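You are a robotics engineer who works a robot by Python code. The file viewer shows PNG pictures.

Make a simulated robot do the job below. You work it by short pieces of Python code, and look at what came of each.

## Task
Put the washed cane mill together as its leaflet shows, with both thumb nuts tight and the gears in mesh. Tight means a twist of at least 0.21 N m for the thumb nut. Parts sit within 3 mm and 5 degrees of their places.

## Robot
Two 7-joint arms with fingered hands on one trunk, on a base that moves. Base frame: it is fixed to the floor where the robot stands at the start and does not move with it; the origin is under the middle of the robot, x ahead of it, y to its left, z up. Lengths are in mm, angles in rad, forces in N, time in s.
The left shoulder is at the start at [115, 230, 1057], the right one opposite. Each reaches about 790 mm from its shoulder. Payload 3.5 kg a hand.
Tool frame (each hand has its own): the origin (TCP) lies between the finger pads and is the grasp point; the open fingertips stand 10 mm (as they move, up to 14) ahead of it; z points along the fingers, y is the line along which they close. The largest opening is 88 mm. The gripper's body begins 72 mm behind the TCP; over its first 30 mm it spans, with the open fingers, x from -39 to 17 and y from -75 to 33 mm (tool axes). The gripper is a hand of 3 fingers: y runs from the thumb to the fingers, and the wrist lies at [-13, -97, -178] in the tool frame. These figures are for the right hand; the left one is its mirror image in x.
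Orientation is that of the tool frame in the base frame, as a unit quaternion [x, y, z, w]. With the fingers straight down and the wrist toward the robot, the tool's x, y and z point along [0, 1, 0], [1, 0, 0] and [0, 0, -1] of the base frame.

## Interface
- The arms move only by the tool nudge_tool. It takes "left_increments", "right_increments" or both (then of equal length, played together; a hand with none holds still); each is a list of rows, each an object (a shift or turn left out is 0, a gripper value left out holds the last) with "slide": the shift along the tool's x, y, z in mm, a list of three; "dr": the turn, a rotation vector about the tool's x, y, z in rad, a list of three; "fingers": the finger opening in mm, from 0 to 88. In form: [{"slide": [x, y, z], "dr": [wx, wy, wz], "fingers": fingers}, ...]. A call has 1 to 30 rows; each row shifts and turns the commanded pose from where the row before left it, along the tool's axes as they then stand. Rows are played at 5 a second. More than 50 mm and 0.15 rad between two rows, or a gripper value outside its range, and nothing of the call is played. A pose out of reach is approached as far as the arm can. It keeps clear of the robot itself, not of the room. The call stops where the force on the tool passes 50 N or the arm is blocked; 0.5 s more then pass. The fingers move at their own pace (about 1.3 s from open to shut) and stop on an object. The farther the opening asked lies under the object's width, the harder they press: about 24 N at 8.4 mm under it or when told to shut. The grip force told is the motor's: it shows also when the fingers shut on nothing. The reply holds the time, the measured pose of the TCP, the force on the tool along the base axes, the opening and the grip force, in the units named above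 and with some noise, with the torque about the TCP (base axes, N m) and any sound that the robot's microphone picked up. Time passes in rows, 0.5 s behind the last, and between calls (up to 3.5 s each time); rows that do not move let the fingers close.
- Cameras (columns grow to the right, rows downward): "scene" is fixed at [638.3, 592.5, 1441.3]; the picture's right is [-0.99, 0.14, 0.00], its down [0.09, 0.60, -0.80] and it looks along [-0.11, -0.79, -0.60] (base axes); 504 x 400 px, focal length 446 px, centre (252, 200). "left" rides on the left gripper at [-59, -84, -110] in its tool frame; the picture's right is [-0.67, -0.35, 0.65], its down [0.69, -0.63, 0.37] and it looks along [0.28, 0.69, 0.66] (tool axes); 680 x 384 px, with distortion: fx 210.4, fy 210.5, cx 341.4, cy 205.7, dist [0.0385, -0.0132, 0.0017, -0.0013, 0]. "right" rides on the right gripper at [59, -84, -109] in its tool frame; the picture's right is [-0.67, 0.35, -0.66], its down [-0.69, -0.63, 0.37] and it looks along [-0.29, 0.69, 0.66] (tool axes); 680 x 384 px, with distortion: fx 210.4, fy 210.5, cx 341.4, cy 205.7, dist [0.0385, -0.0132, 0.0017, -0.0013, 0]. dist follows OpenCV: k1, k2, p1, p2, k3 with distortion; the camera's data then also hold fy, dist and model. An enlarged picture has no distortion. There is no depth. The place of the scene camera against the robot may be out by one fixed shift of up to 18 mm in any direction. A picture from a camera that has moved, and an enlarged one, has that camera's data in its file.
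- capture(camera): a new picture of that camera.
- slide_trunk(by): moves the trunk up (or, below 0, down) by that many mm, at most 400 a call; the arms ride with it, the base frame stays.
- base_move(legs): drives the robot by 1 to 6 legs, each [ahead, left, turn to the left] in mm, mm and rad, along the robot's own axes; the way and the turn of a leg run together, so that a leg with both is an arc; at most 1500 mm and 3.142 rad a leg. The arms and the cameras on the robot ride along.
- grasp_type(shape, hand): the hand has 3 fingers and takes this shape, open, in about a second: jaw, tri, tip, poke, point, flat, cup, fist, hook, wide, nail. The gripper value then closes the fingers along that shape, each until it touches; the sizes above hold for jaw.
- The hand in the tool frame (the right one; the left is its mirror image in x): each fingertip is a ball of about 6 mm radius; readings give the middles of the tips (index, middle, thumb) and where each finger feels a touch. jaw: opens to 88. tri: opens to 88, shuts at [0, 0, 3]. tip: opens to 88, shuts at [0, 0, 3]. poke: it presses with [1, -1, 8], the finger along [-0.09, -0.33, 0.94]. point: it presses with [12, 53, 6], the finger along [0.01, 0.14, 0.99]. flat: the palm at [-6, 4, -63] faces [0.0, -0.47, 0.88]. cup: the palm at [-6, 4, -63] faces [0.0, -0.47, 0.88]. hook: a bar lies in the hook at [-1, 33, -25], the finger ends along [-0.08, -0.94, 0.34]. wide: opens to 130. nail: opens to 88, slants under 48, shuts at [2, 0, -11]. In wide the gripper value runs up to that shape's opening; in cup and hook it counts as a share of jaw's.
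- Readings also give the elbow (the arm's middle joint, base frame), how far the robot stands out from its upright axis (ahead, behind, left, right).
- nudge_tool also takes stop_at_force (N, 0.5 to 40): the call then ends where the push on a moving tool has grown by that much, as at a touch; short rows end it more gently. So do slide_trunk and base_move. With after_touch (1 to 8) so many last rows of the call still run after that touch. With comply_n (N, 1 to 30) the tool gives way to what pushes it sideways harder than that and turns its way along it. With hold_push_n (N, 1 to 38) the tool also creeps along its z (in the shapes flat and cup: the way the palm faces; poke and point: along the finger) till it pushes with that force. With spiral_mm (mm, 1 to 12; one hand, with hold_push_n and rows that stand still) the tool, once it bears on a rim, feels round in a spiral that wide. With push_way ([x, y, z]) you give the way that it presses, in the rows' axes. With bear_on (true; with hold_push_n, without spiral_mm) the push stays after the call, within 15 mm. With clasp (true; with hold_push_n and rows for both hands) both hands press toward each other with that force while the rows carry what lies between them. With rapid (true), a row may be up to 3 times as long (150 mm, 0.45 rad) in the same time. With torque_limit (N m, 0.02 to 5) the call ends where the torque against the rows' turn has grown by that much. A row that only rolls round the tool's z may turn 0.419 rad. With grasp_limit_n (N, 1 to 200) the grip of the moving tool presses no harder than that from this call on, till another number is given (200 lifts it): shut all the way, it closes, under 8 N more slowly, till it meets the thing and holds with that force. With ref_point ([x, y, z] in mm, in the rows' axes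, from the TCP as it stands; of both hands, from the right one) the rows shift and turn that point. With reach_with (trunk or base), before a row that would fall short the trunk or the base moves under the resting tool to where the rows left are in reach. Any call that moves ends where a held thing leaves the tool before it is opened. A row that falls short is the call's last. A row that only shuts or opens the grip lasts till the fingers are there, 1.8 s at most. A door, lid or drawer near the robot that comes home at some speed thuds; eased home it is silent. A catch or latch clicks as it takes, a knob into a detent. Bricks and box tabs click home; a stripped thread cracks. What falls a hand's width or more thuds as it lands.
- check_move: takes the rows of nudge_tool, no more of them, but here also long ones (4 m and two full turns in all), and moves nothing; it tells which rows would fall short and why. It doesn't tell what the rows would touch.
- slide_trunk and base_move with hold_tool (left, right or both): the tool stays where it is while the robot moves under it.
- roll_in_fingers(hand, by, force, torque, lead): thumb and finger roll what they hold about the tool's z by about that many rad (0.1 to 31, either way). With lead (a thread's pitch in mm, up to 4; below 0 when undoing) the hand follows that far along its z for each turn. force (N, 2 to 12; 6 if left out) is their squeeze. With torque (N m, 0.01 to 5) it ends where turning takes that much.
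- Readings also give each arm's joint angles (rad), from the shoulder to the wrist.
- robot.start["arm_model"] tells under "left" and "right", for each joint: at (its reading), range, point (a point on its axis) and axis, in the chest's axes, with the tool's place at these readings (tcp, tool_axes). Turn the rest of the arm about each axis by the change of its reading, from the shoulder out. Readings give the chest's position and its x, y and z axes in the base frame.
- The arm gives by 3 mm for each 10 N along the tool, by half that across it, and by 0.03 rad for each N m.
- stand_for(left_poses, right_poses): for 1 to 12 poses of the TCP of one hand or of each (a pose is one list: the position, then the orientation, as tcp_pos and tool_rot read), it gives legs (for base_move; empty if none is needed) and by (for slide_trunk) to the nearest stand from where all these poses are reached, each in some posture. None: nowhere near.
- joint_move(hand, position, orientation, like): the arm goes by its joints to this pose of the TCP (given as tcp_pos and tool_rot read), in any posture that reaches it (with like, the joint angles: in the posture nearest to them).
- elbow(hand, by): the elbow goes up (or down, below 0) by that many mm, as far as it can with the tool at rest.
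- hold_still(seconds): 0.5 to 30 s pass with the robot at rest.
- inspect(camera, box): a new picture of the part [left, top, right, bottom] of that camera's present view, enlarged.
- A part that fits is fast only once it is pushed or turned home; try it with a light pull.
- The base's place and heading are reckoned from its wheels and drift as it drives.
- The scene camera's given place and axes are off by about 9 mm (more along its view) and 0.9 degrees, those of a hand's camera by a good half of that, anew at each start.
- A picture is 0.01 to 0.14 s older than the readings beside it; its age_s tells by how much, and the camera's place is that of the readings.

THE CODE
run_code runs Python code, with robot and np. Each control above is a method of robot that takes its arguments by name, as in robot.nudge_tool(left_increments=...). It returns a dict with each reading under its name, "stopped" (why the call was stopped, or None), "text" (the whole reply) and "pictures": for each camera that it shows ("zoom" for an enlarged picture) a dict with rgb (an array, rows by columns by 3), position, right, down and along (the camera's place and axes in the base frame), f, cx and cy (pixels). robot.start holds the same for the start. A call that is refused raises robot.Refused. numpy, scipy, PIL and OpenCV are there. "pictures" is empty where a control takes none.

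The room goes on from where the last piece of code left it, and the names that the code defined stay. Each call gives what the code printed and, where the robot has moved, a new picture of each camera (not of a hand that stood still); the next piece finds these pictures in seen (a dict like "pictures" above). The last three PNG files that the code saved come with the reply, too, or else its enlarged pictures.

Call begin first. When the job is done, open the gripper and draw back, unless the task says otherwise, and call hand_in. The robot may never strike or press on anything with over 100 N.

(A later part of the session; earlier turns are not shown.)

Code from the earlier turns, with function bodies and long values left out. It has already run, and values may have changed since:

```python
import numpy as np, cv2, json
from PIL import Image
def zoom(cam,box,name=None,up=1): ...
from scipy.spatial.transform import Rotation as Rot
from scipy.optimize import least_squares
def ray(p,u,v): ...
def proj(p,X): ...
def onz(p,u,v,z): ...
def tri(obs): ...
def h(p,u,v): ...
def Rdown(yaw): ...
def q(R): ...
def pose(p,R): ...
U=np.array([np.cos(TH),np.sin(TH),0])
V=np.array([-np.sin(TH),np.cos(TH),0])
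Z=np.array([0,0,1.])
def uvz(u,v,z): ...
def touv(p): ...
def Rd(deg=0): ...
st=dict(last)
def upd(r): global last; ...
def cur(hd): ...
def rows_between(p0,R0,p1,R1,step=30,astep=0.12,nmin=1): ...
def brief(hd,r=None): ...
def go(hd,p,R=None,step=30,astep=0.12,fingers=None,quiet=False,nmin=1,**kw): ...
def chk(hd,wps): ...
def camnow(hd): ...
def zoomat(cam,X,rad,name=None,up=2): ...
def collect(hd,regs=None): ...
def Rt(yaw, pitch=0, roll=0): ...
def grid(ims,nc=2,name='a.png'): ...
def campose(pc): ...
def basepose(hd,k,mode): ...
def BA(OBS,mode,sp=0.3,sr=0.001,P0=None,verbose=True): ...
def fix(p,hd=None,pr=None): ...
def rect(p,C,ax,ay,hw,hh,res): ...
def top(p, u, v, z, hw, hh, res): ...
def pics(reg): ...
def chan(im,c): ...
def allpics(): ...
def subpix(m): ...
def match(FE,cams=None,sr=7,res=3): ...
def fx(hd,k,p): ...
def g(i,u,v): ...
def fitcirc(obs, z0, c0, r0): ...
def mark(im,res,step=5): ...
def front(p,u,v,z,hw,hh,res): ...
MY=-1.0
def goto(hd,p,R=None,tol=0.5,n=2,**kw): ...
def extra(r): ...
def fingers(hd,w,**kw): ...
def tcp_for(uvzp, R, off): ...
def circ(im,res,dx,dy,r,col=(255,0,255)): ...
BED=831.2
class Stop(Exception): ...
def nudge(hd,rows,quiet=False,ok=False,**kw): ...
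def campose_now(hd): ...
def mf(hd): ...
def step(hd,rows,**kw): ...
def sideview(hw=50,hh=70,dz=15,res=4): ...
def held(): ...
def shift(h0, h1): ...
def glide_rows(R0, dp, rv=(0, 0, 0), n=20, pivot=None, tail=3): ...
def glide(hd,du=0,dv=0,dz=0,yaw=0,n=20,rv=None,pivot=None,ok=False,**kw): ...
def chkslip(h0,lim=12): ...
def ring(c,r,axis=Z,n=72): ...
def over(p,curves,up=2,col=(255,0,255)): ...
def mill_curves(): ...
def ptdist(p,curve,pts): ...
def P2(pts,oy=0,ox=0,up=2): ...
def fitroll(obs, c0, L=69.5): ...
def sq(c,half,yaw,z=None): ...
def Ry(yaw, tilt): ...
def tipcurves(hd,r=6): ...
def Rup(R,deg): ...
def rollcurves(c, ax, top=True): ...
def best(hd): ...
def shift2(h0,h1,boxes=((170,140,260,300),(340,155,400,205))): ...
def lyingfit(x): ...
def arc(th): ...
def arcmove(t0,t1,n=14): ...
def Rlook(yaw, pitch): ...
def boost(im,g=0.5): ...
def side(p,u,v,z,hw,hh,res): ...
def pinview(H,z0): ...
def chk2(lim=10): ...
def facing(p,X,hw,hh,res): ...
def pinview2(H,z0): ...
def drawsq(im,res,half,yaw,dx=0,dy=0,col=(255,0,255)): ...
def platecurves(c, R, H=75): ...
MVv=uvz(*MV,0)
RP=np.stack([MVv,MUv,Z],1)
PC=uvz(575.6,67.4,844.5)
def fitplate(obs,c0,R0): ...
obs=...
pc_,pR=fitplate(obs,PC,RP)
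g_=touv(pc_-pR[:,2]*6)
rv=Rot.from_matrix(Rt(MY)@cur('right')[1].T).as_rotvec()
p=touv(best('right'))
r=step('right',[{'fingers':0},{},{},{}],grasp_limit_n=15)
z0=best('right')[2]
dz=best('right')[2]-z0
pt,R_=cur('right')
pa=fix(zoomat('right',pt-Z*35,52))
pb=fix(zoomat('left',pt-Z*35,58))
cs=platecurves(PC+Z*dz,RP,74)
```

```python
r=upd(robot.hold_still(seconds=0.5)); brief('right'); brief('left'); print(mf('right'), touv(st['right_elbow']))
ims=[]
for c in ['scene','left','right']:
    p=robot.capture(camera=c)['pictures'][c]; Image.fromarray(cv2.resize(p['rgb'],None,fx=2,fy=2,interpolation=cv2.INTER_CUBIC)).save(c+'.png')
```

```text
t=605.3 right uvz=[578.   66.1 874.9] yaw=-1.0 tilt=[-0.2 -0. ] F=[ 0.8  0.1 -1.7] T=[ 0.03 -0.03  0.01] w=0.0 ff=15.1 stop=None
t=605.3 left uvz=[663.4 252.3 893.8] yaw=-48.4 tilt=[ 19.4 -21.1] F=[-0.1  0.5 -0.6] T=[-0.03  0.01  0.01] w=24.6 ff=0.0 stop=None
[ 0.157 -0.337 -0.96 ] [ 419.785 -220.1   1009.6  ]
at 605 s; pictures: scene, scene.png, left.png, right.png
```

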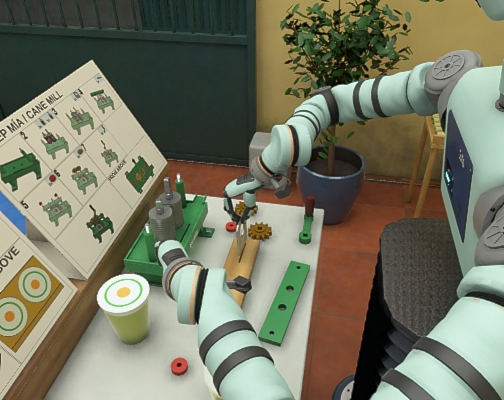

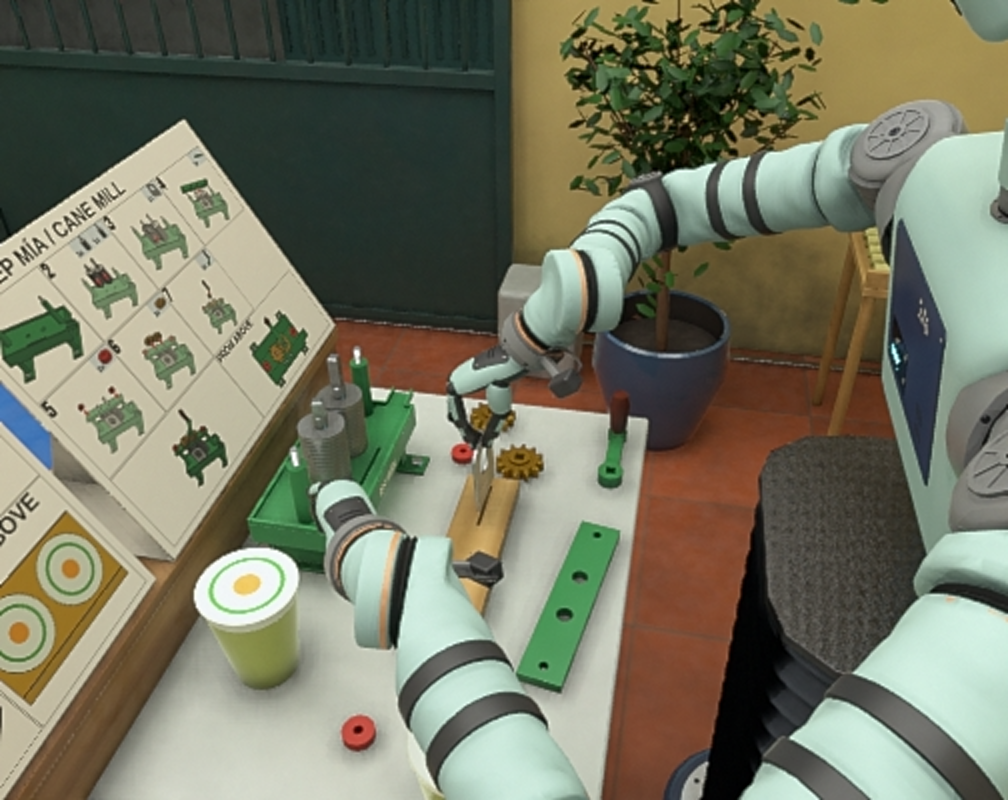

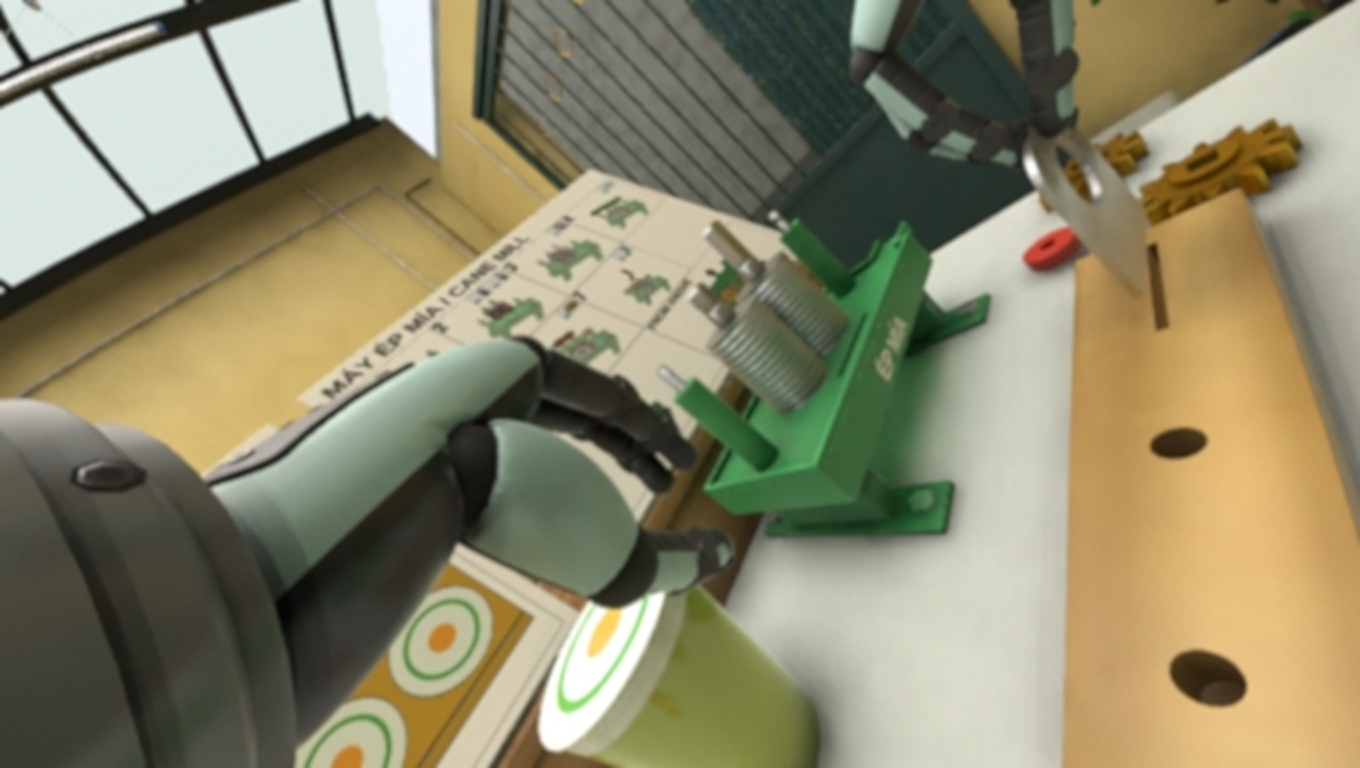

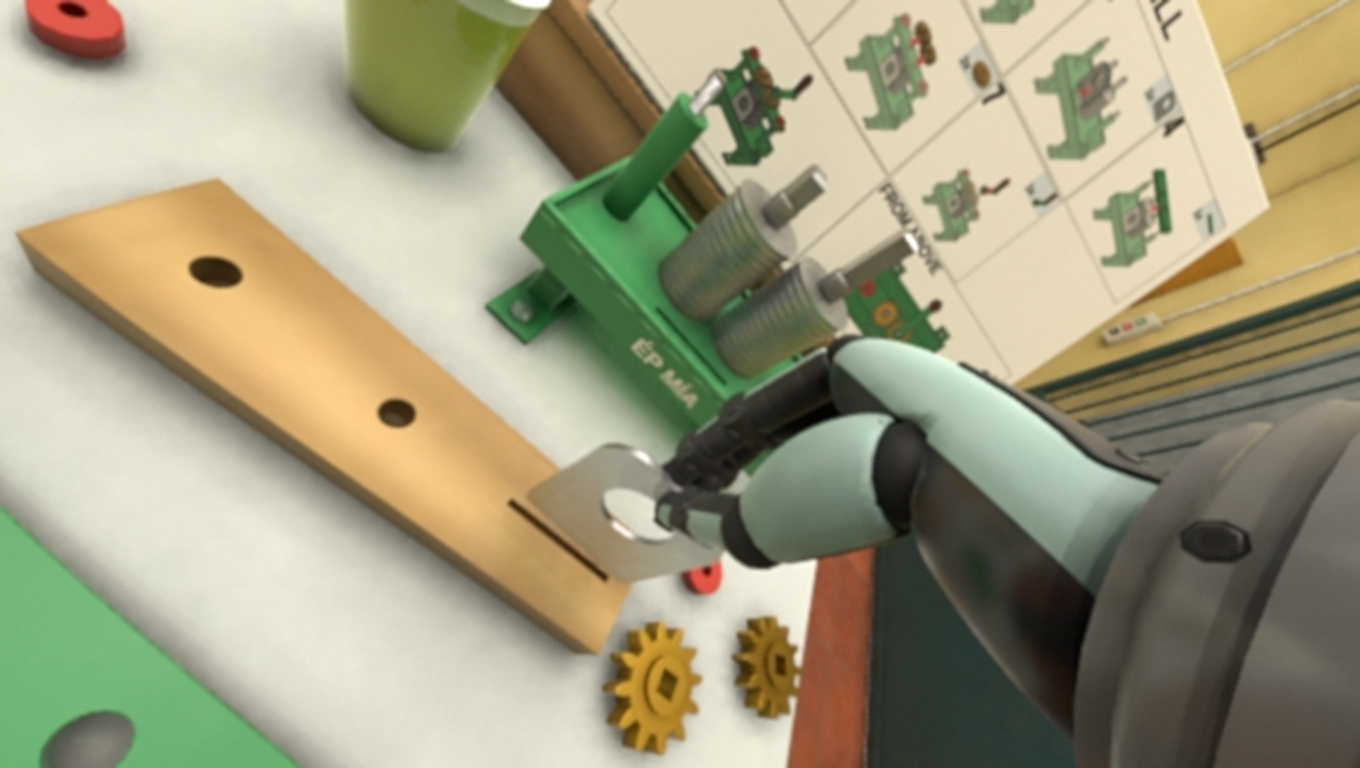

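```python
glide('right',0,0,52,n=14)
glide('right',90,12,0,n=22)
print(touv(st['right_elbow']), st['right_fingertips'])
pt,R_=cur('right')
pl=zoomat('left',uvz(690,78,890),95); pr=zoomat('right',uvz(690,78,880),80)
Image.fromarray(over(fix(pl),[])).save('a.png'); Image.fromarray(over(fix(pr),[])).save('b.png')
```

```text
t=608.8 uvz=[576.8  66.7 927.6] mF=[ 0.001 -0.126 -0.85 ] T=[0.02 0.02 0.03] w=0.0 ff=15.1  
t=613.9 uvz=[667.2  79.9 927.1] mF=[-0.072 -0.193 -0.52 ] T=[-0.01  0.01  0.  ] w=0.0 ff=15.1  
[ 449.6   -188.828 1044.3  ] [[6.9, 4.3, 3.0], [-7.5, 5.2, 2.7], [1.4, -5.4, 2.4]]
at 614 s; pictures: scene, right, a.png, b.png
```

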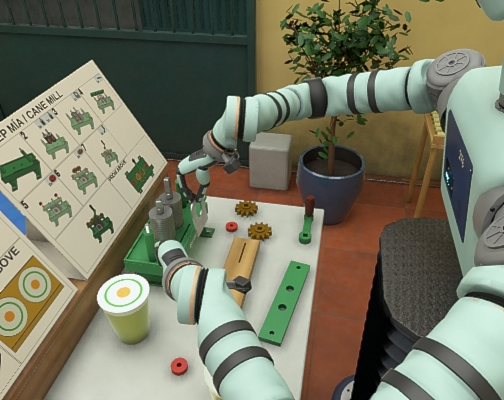

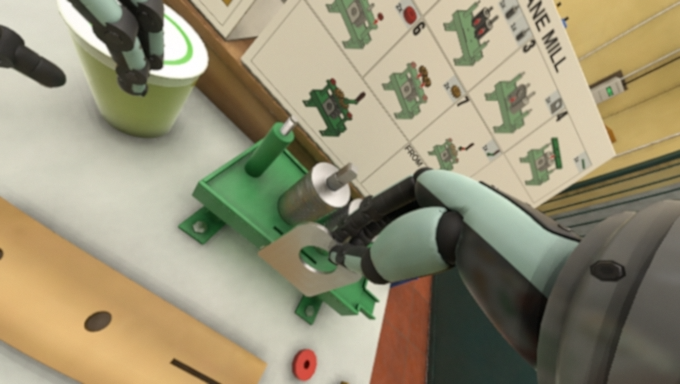

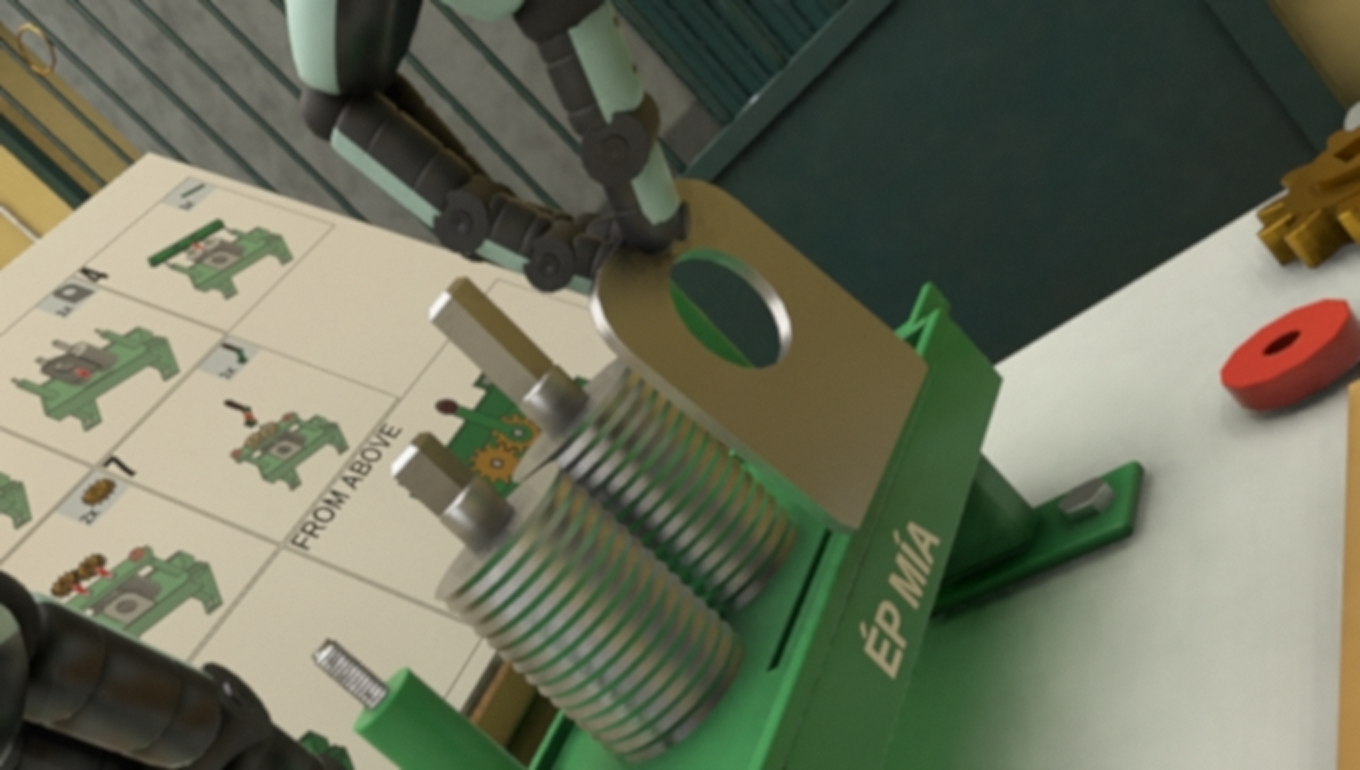

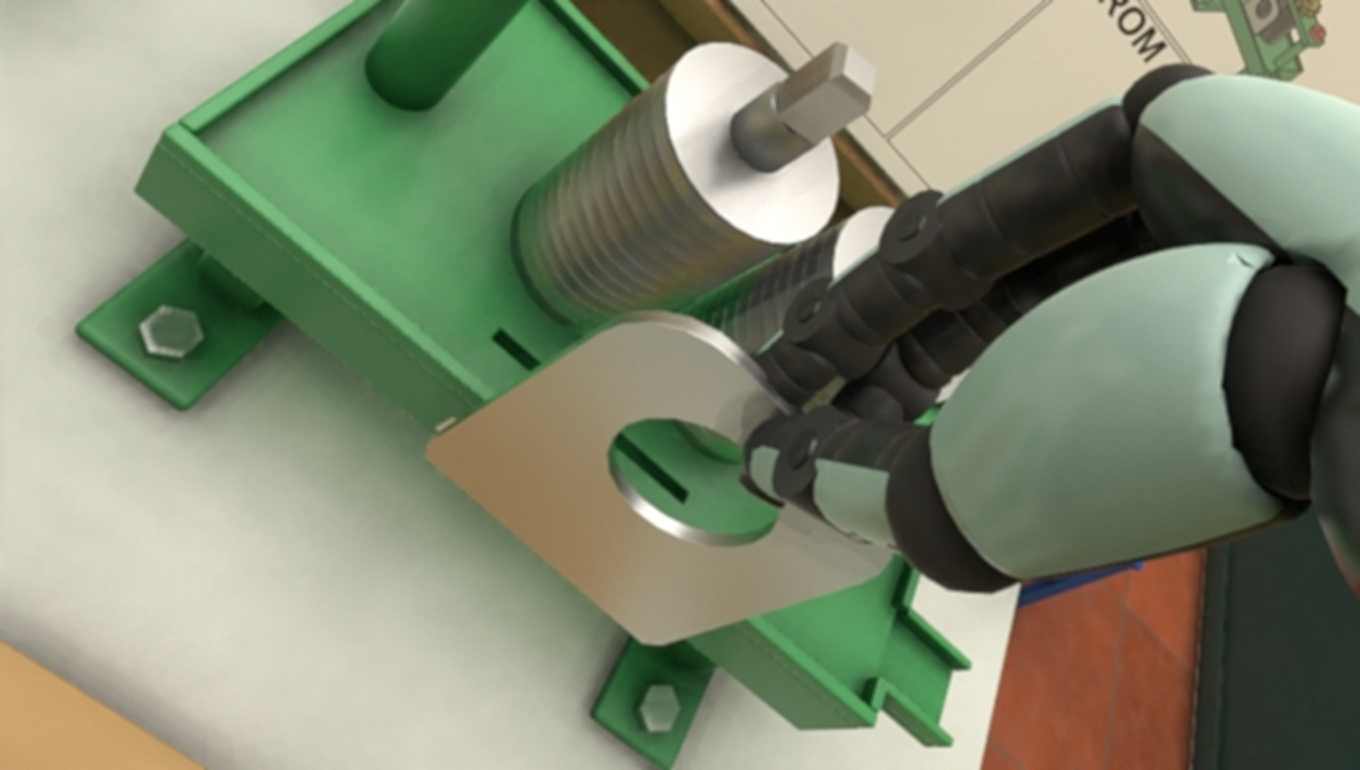

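```python
glide('right',30,-1,0,n=12,stop_at_force=6)
glide('right',0,0,-13,n=8,stop_at_force=4)
def slotcurve(z=BED,hw=2.0):
    a=uvz(698.5,110.6,z); b=uvz(697.9,46.3,z); n=np.cross(a-b,Z); n/=np.linalg.norm(n)
    return np.array([a+hw*n,b+hw*n,b-hw*n,a-hw*n,a+hw*n])
pl=zoomat('left',uvz(698,85,840),45); pr=zoomat('right',uvz(698,78,838),50)
Image.fromarray(over(fix(pl),[])).save('a.png'); Image.fromarray(over(fix(pr),[])).save('b.png')
pl2=zoomat('left',uvz(715,78,925),55); Image.fromarray(over(fix(pl2),[])).save('c.png')
```

```text
t=617.1 uvz=[696.5  79.1 926.3] mF=[ 0.444  0.246 -1.22 ] T=[0.06 0.   0.  ] w=0.0 ff=15.2  
t=619.6 uvz=[697.6  77.6 914.4] mF=[-0.104  0.524 -1.26 ] T=[ 0.03 -0.01  0.04] w=0.0 ff=14.8
at 620 s; pictures: scene, right, a.png, b.png, c.png
```

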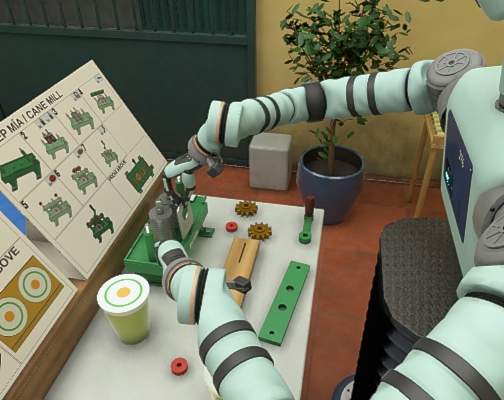

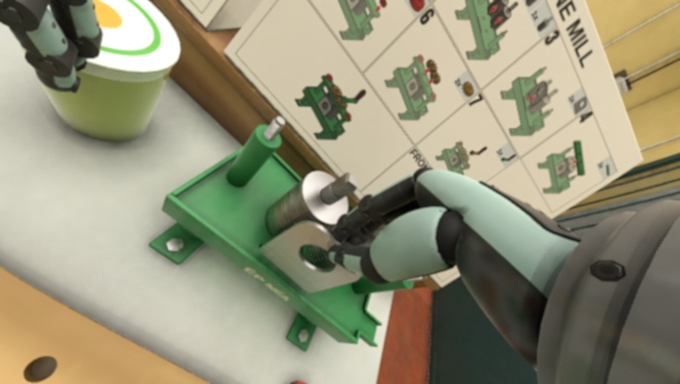

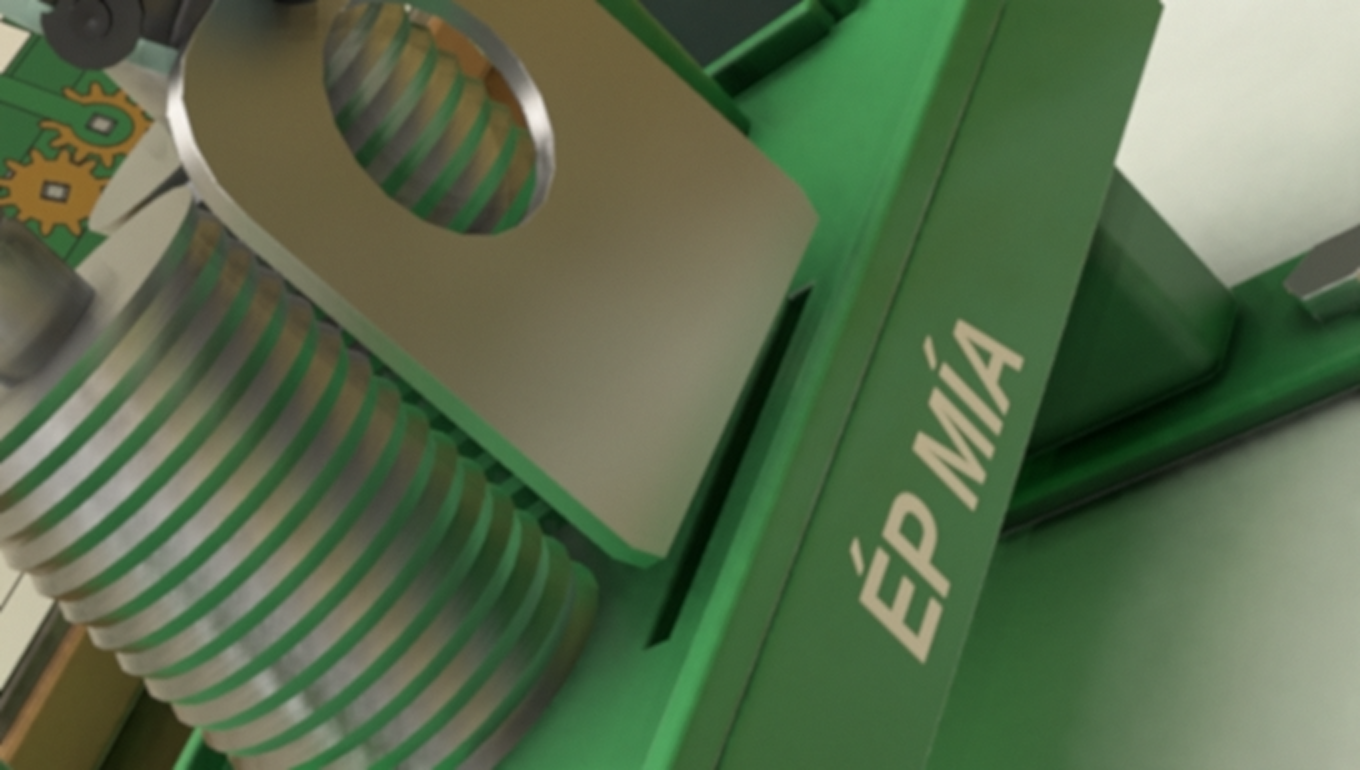

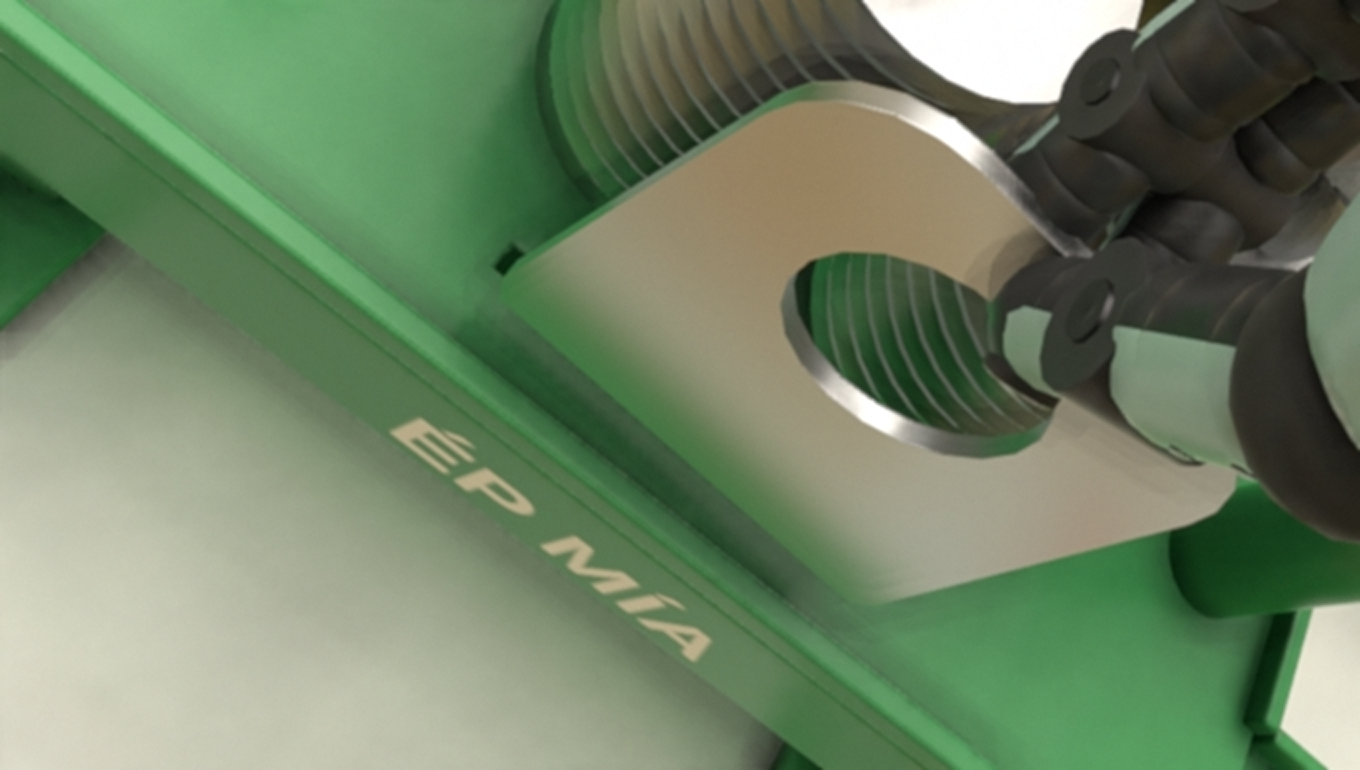

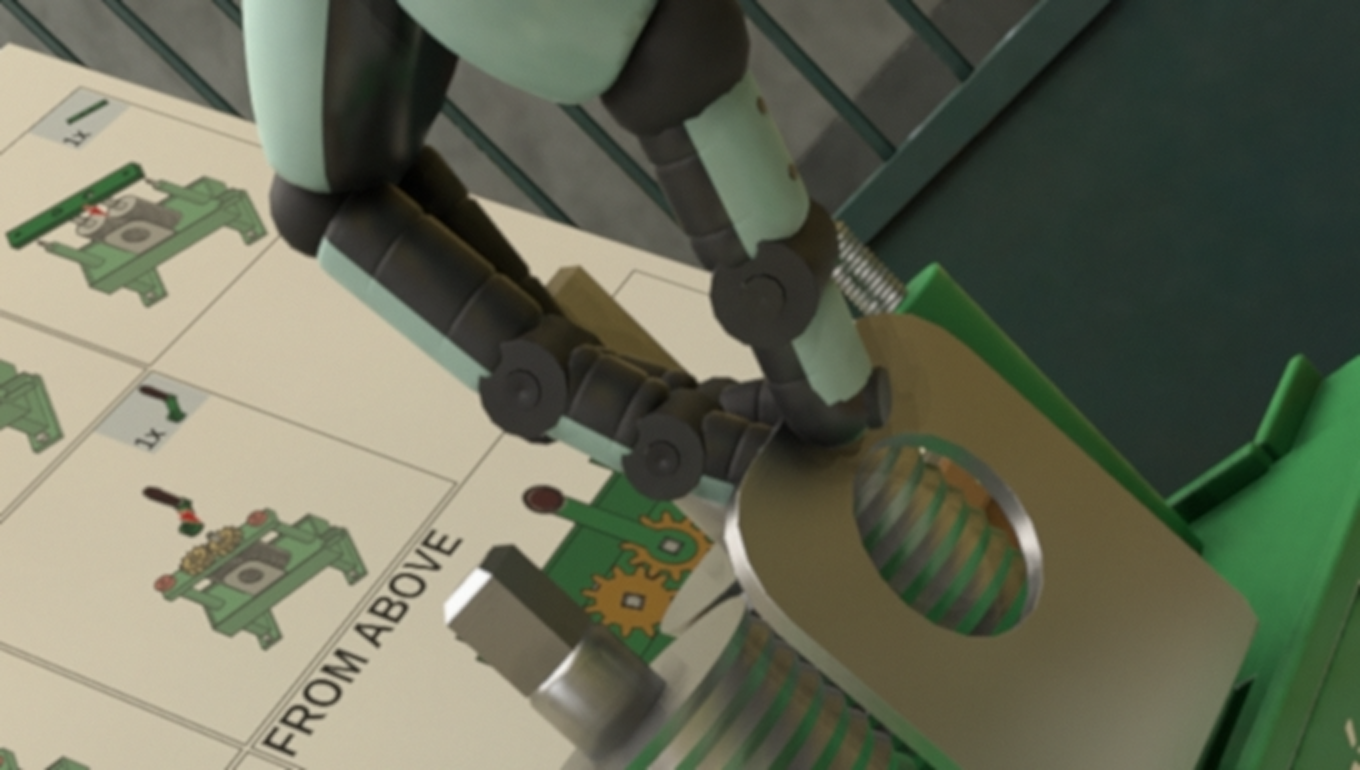

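```python
fl,fr=fix(pl),fix(pr)
sL=P2([(645,648),(669,640),(812,284)]); sR=P2([(513,243),(494,266)])
print('slot L',[touv(onz(fl,*q,BED)).round(1) for q in sL]); print('slot R',[touv(onz(fr,*q,BED)).round(1) for q in sR])
dL=uvz(696.5,110.6,BED)-onz(fl,*sL[1],BED); dR=uvz(696.5,110.6,BED)-onz(fr,*sR[1],BED)
gl=dict(fl,position=fl['position']+dL); gr=dict(fr,position=fr['position']+dR)
print(touv(dL),touv(dR))
for a,b in [((665,557),(503,300)),((819,218),(870,605))]:
    X,res=tri([(gl,*P2([a])[0]),(gr,*P2([b])[0])]); print(touv(X).round(1),res)
print(touv(onz(gl,*sL[2],BED)))
A=cv2.resize(over(fr,[])[200:380,420:660],None,fx=3,fy=3,interpolation=cv2.INTER_CUBIC); B=cv2.resize(over(fr,[])[500:680,760:1000],None,fx=3,fy=3,interpolation=cv2.INTER_CUBIC)
grid([A,B],2,'a.png')
```

```text
slot L [array([700.4, 111.4, 831.2]), array([696.7, 111.9, 831.2]), array([696. ,  46.9, 831.2])]
slot R [array([701.5, 109.8, 831.2]), array([697.6, 109.9, 831.2])]
[-0.208 -1.283  0.   ] [-1.104  0.665  0.   ]
[690.1 108.7 840. ] [0.1, 0.1]
[689.1  44.9 838.2] [0.3, 0.3]
[695.795  45.643 831.2  ]
at 620 s; pictures: a.png
```

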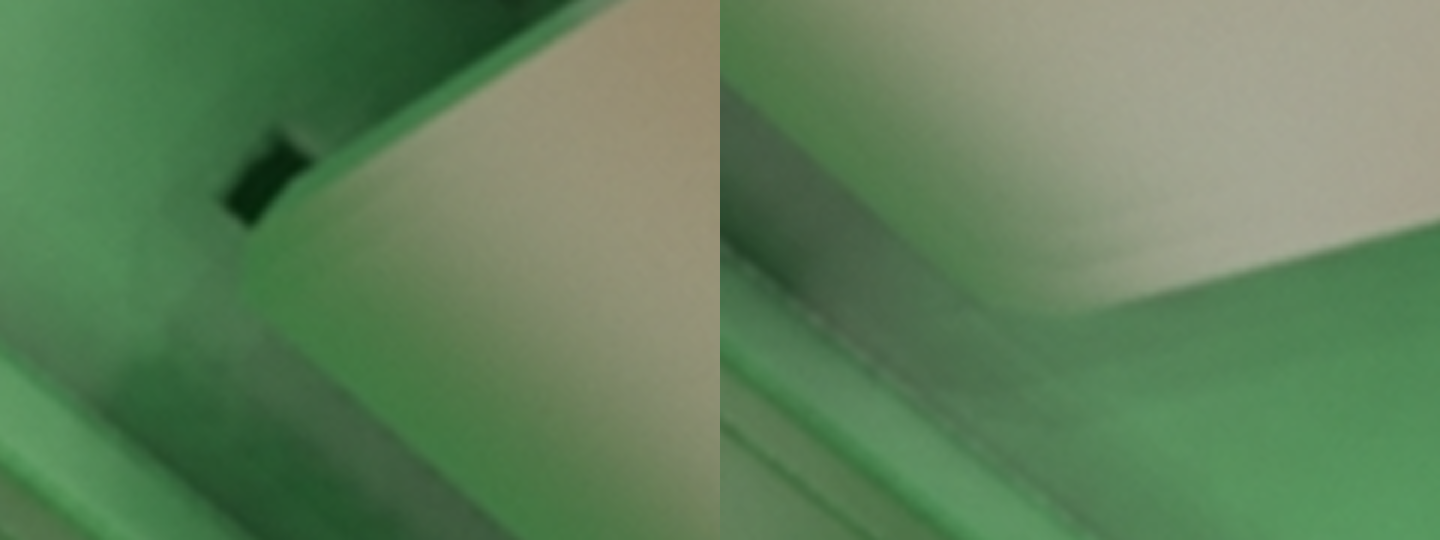

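```python
X,res=tri([(gl,*P2([(819,218)])[0]),(gr,*P2([(857,603)])[0])]); print(touv(X).round(1),res)
obs=[(gl,0,P2([(628,540),(500,437),(350,313),(220,207),(190,140),(185,100),(805,190),(700,90),(620,15)])),
     (gr,0,P2([(530,262),(650,186),(770,112),(815,99),(860,106),(930,133),(1000,187),(900,600),(1050,560),(1200,519)]))]
print(RP.round(2), touv(PC))
pt,R_=cur('right')
R0=np.stack([MVv if False else np.cross(Z,uvz(1,0,0)), uvz(1,0,0), Z],1)
c,R=fitplate(obs,uvz(696.6,77.6,917),RP)
print('up',touv(R[:,2]).round(3),'w',touv(R[:,0]).round(3),'n',touv(R[:,1]).round(3))
grid([over(gl,platecurves(c,R,77)+[slotcurve()]),over(gr,platecurves(c,R,77)+[slotcurve()]+tipcurves('right'))],1,'a.png')
```

```text
[687.8  47.3 839.2] [0.2, 0.2]
[[ 0.34  0.94  0.  ]
 [ 0.94 -0.34  0.  ]
 [ 0.    0.    1.  ]] [575.6  67.4 844.5]
top mid [696.765  77.694 913.302] rot% [ 1.34   9.578 -4.971] res [1.9 0.2 0.5 3.1 0.1 0.6 2.5 0.4 2.2 0.1 0.5 0.2 0.  1.5 0.2 2.7 0.8 0.3 0.7]
up [ 0.095 -0.016  0.995] w [0.068 0.998 0.009] n [ 0.993 -0.066 -0.096]
at 620 s; pictures: a.png
```

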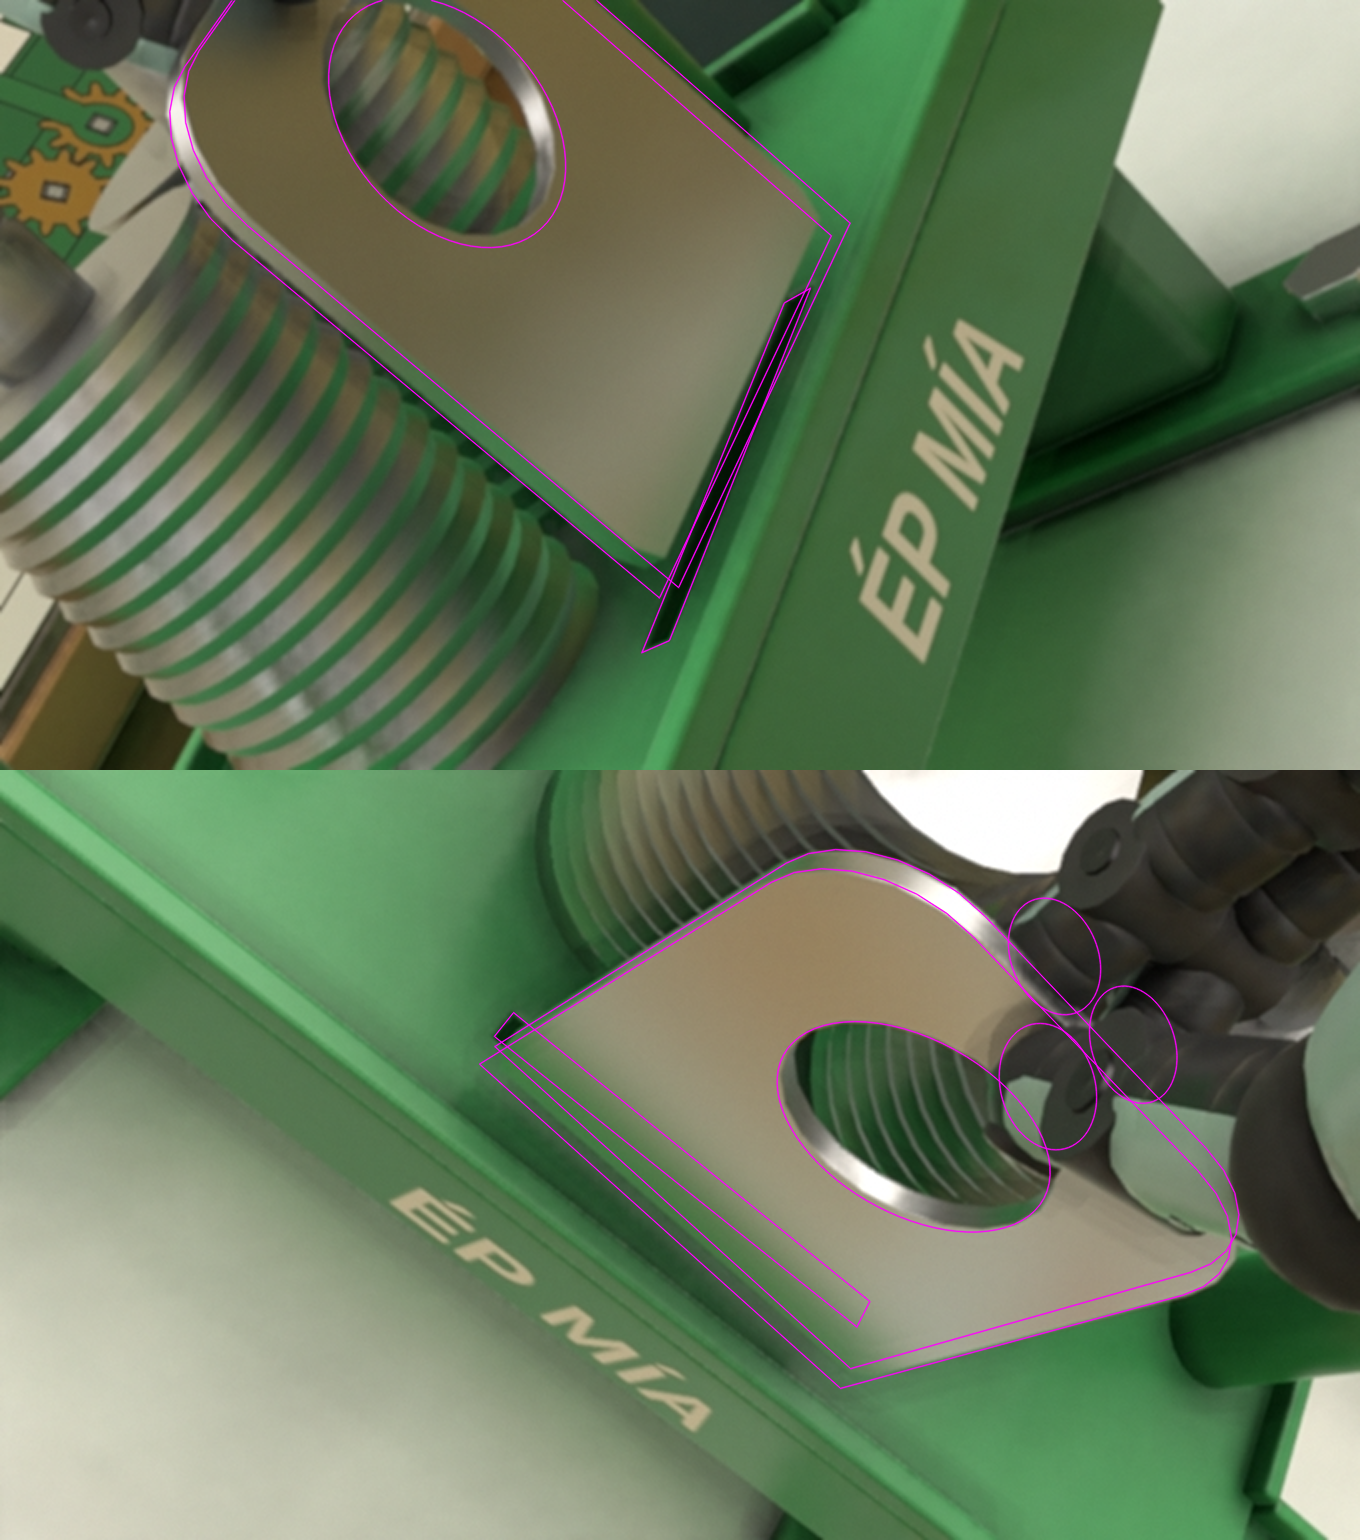

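```python
glide('right',0.6,1.0,-1.5,rv=-0.095*V-0.013*U+0.04*Z,n=10,stop_at_force=4)
pl=zoomat('left',uvz(698,85,850),52); pr=zoomat('right',uvz(698,78,845),52)
fl,fr=fix(pl),fix(pr)
Image.fromarray(over(fl,[])).save('a.png'); Image.fromarray(over(fr,[])).save('b.png')
```

```text
t=622.4 uvz=[698.4  79.2 913. ] mF=[-0.068 -0.203 -0.81 ] T=[ 0.   -0.03  0.  ] w=0.0 ff=15.5
at 622 s; pictures: scene, right, a.png, b.png
```

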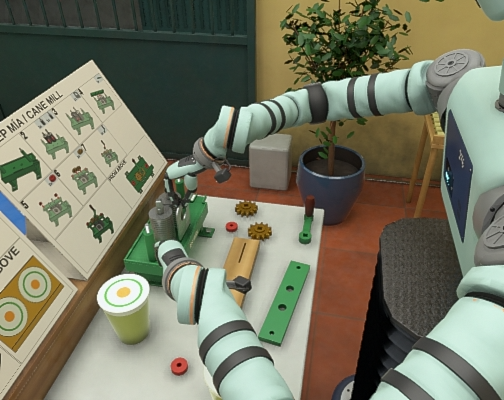

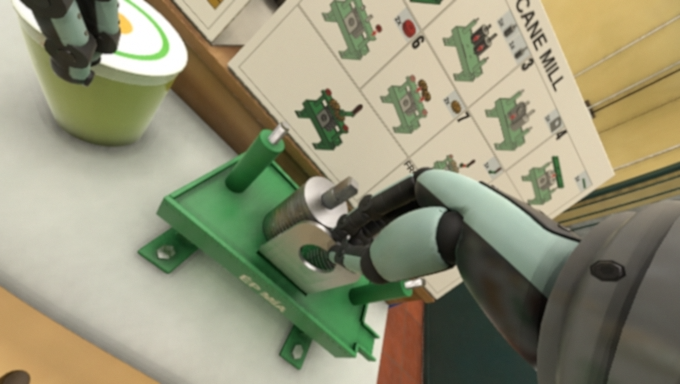

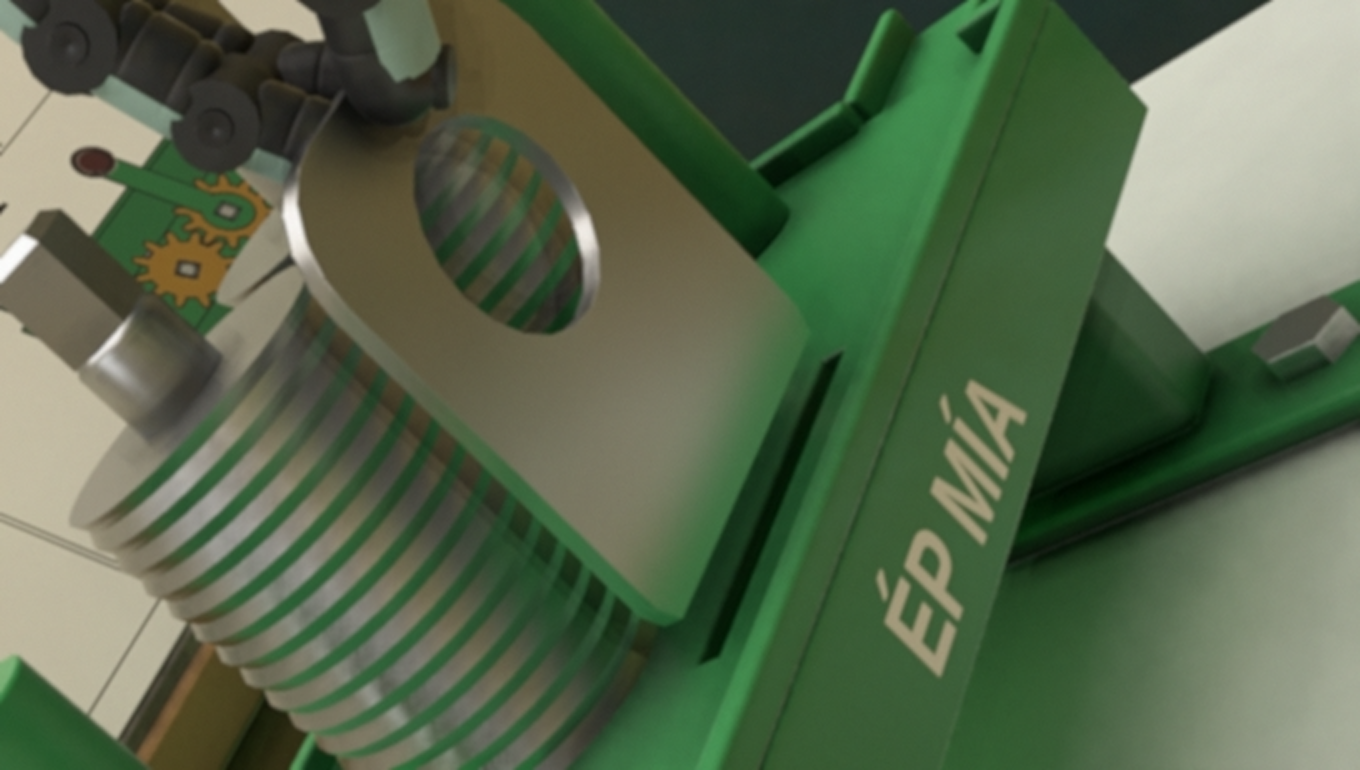

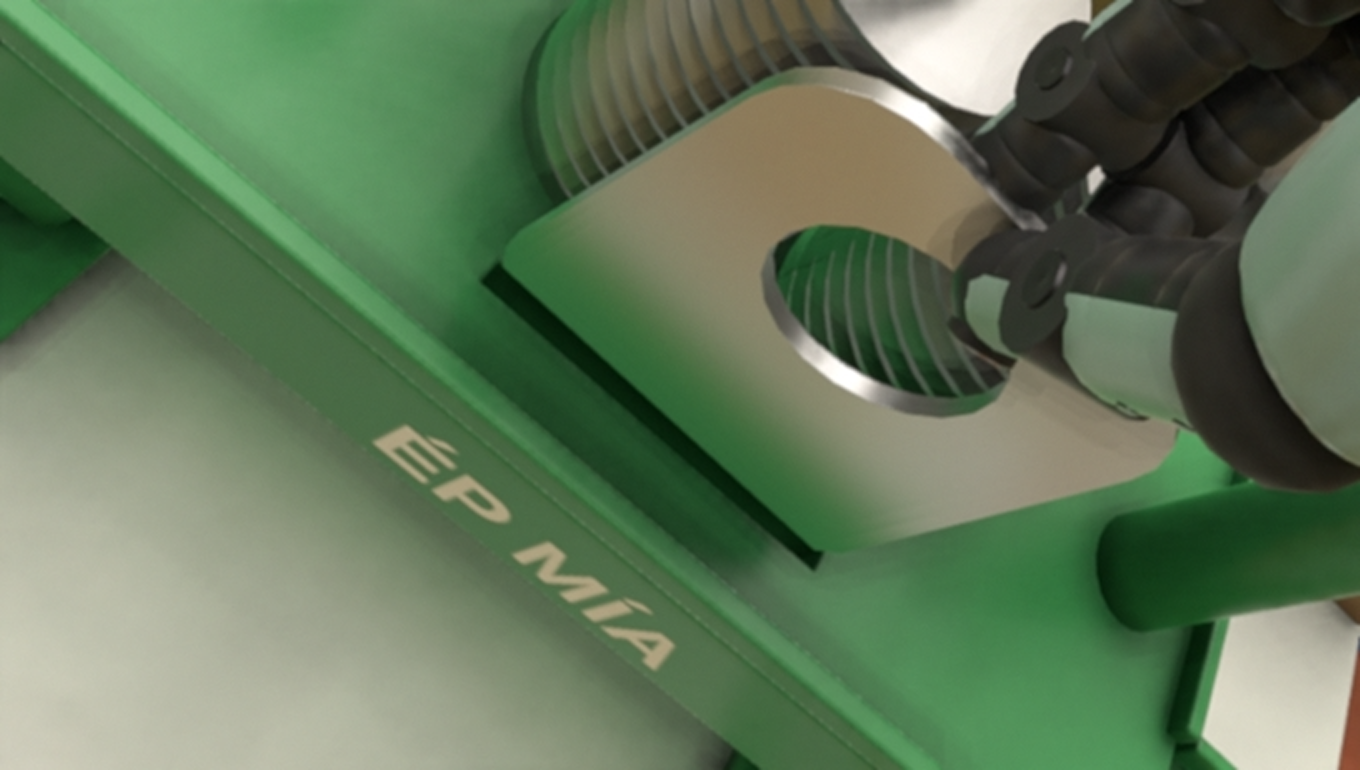

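```python
sL=P2([(720,656),(843,351)]); sR=P2([(481,281),(815,571)])
print('slot L',[touv(onz(fl,*q,BED)).round(1) for q in sL]); print('slot R',[touv(onz(fr,*q,BED)).round(1) for q in sR])
ref=(uvz(696.5,110.6,BED)+uvz(695.8,45.7,BED))/2
gl=dict(fl,position=fl['position']+ref-np.mean([onz(fl,*q,BED) for q in sL],0)); gr=dict(fr,position=fr['position']+ref-np.mean([onz(fr,*q,BED) for q in sR],0))
for a,b in [((683,618),(501,263)),((809,333),(820,551))]:
    X,res=tri([(gl,*P2([a])[0]),(gr,*P2([b])[0])]); print(touv(X).round(1),res)
obs=[(gl,0,P2([(650,597),(520,470),(400,356),(330,288),(305,235),(299,200),(795,305),(700,212),(560,70)])),
     (gr,0,P2([(530,232),(650,158),(770,92),(805,83),(850,92),(920,126),(980,180),(860,546),(1000,513),(1130,481)]))]
c,R=fitplate(obs,uvz(697.6,78.6,912),RP)
print('up',touv(R[:,2]).round(3),'w',touv(R[:,0]).round(3),'n',touv(R[:,1]).round(3), 'bottom', touv(c-74*R[:,2]))
```

```text
slot L [array([696.7, 111.6, 831.2]), array([695.9,  47.4, 831.2])]
slot R [array([697.6, 110.8, 831.2]), array([696.6,  46. , 831.2])]
[695.7 111.3 839.3] [0.3, 0.3]
[694.9  50.1 838.1] [0.1, 0.1]
top mid [697.47   79.431 913.132] rot% [2.968 2.333 0.77 ] res [0.1 0.7 0.3 0.4 1.4 1.5 0.4 0.9 1.  0.3 1.2 0.3 1.3 0.  0.2 1.4 0.7 1.3 2.6]
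up [ 0.023 -0.03   0.999] w [0.01  1.    0.029] n [ 1.    -0.009 -0.024] bottom [695.736  81.621 839.185]
at 622 s; pictures: none, as the robot has not moved
```

```python
glide('right',0.1,-0.8,-4.5,rv=-0.02*V-0.025*U,n=8,stop_at_force=3)
pl=zoomat('left',uvz(698,85,840),35); pr=zoomat('right',uvz(698,78,835),40)
fl,fr=fix(pl),fix(pr)
Image.fromarray(over(fl,[])).save('a.png'); Image.fromarray(over(fr,[])).save('b.png')
```

```text
t=624.8 uvz=[698.6  77.9 909. ] mF=[ 0.069  0.076 -1.05 ] T=[0.01 0.01 0.02] w=0.0 ff=15.0
at 625 s; pictures: scene, right, a.png, b.png
```

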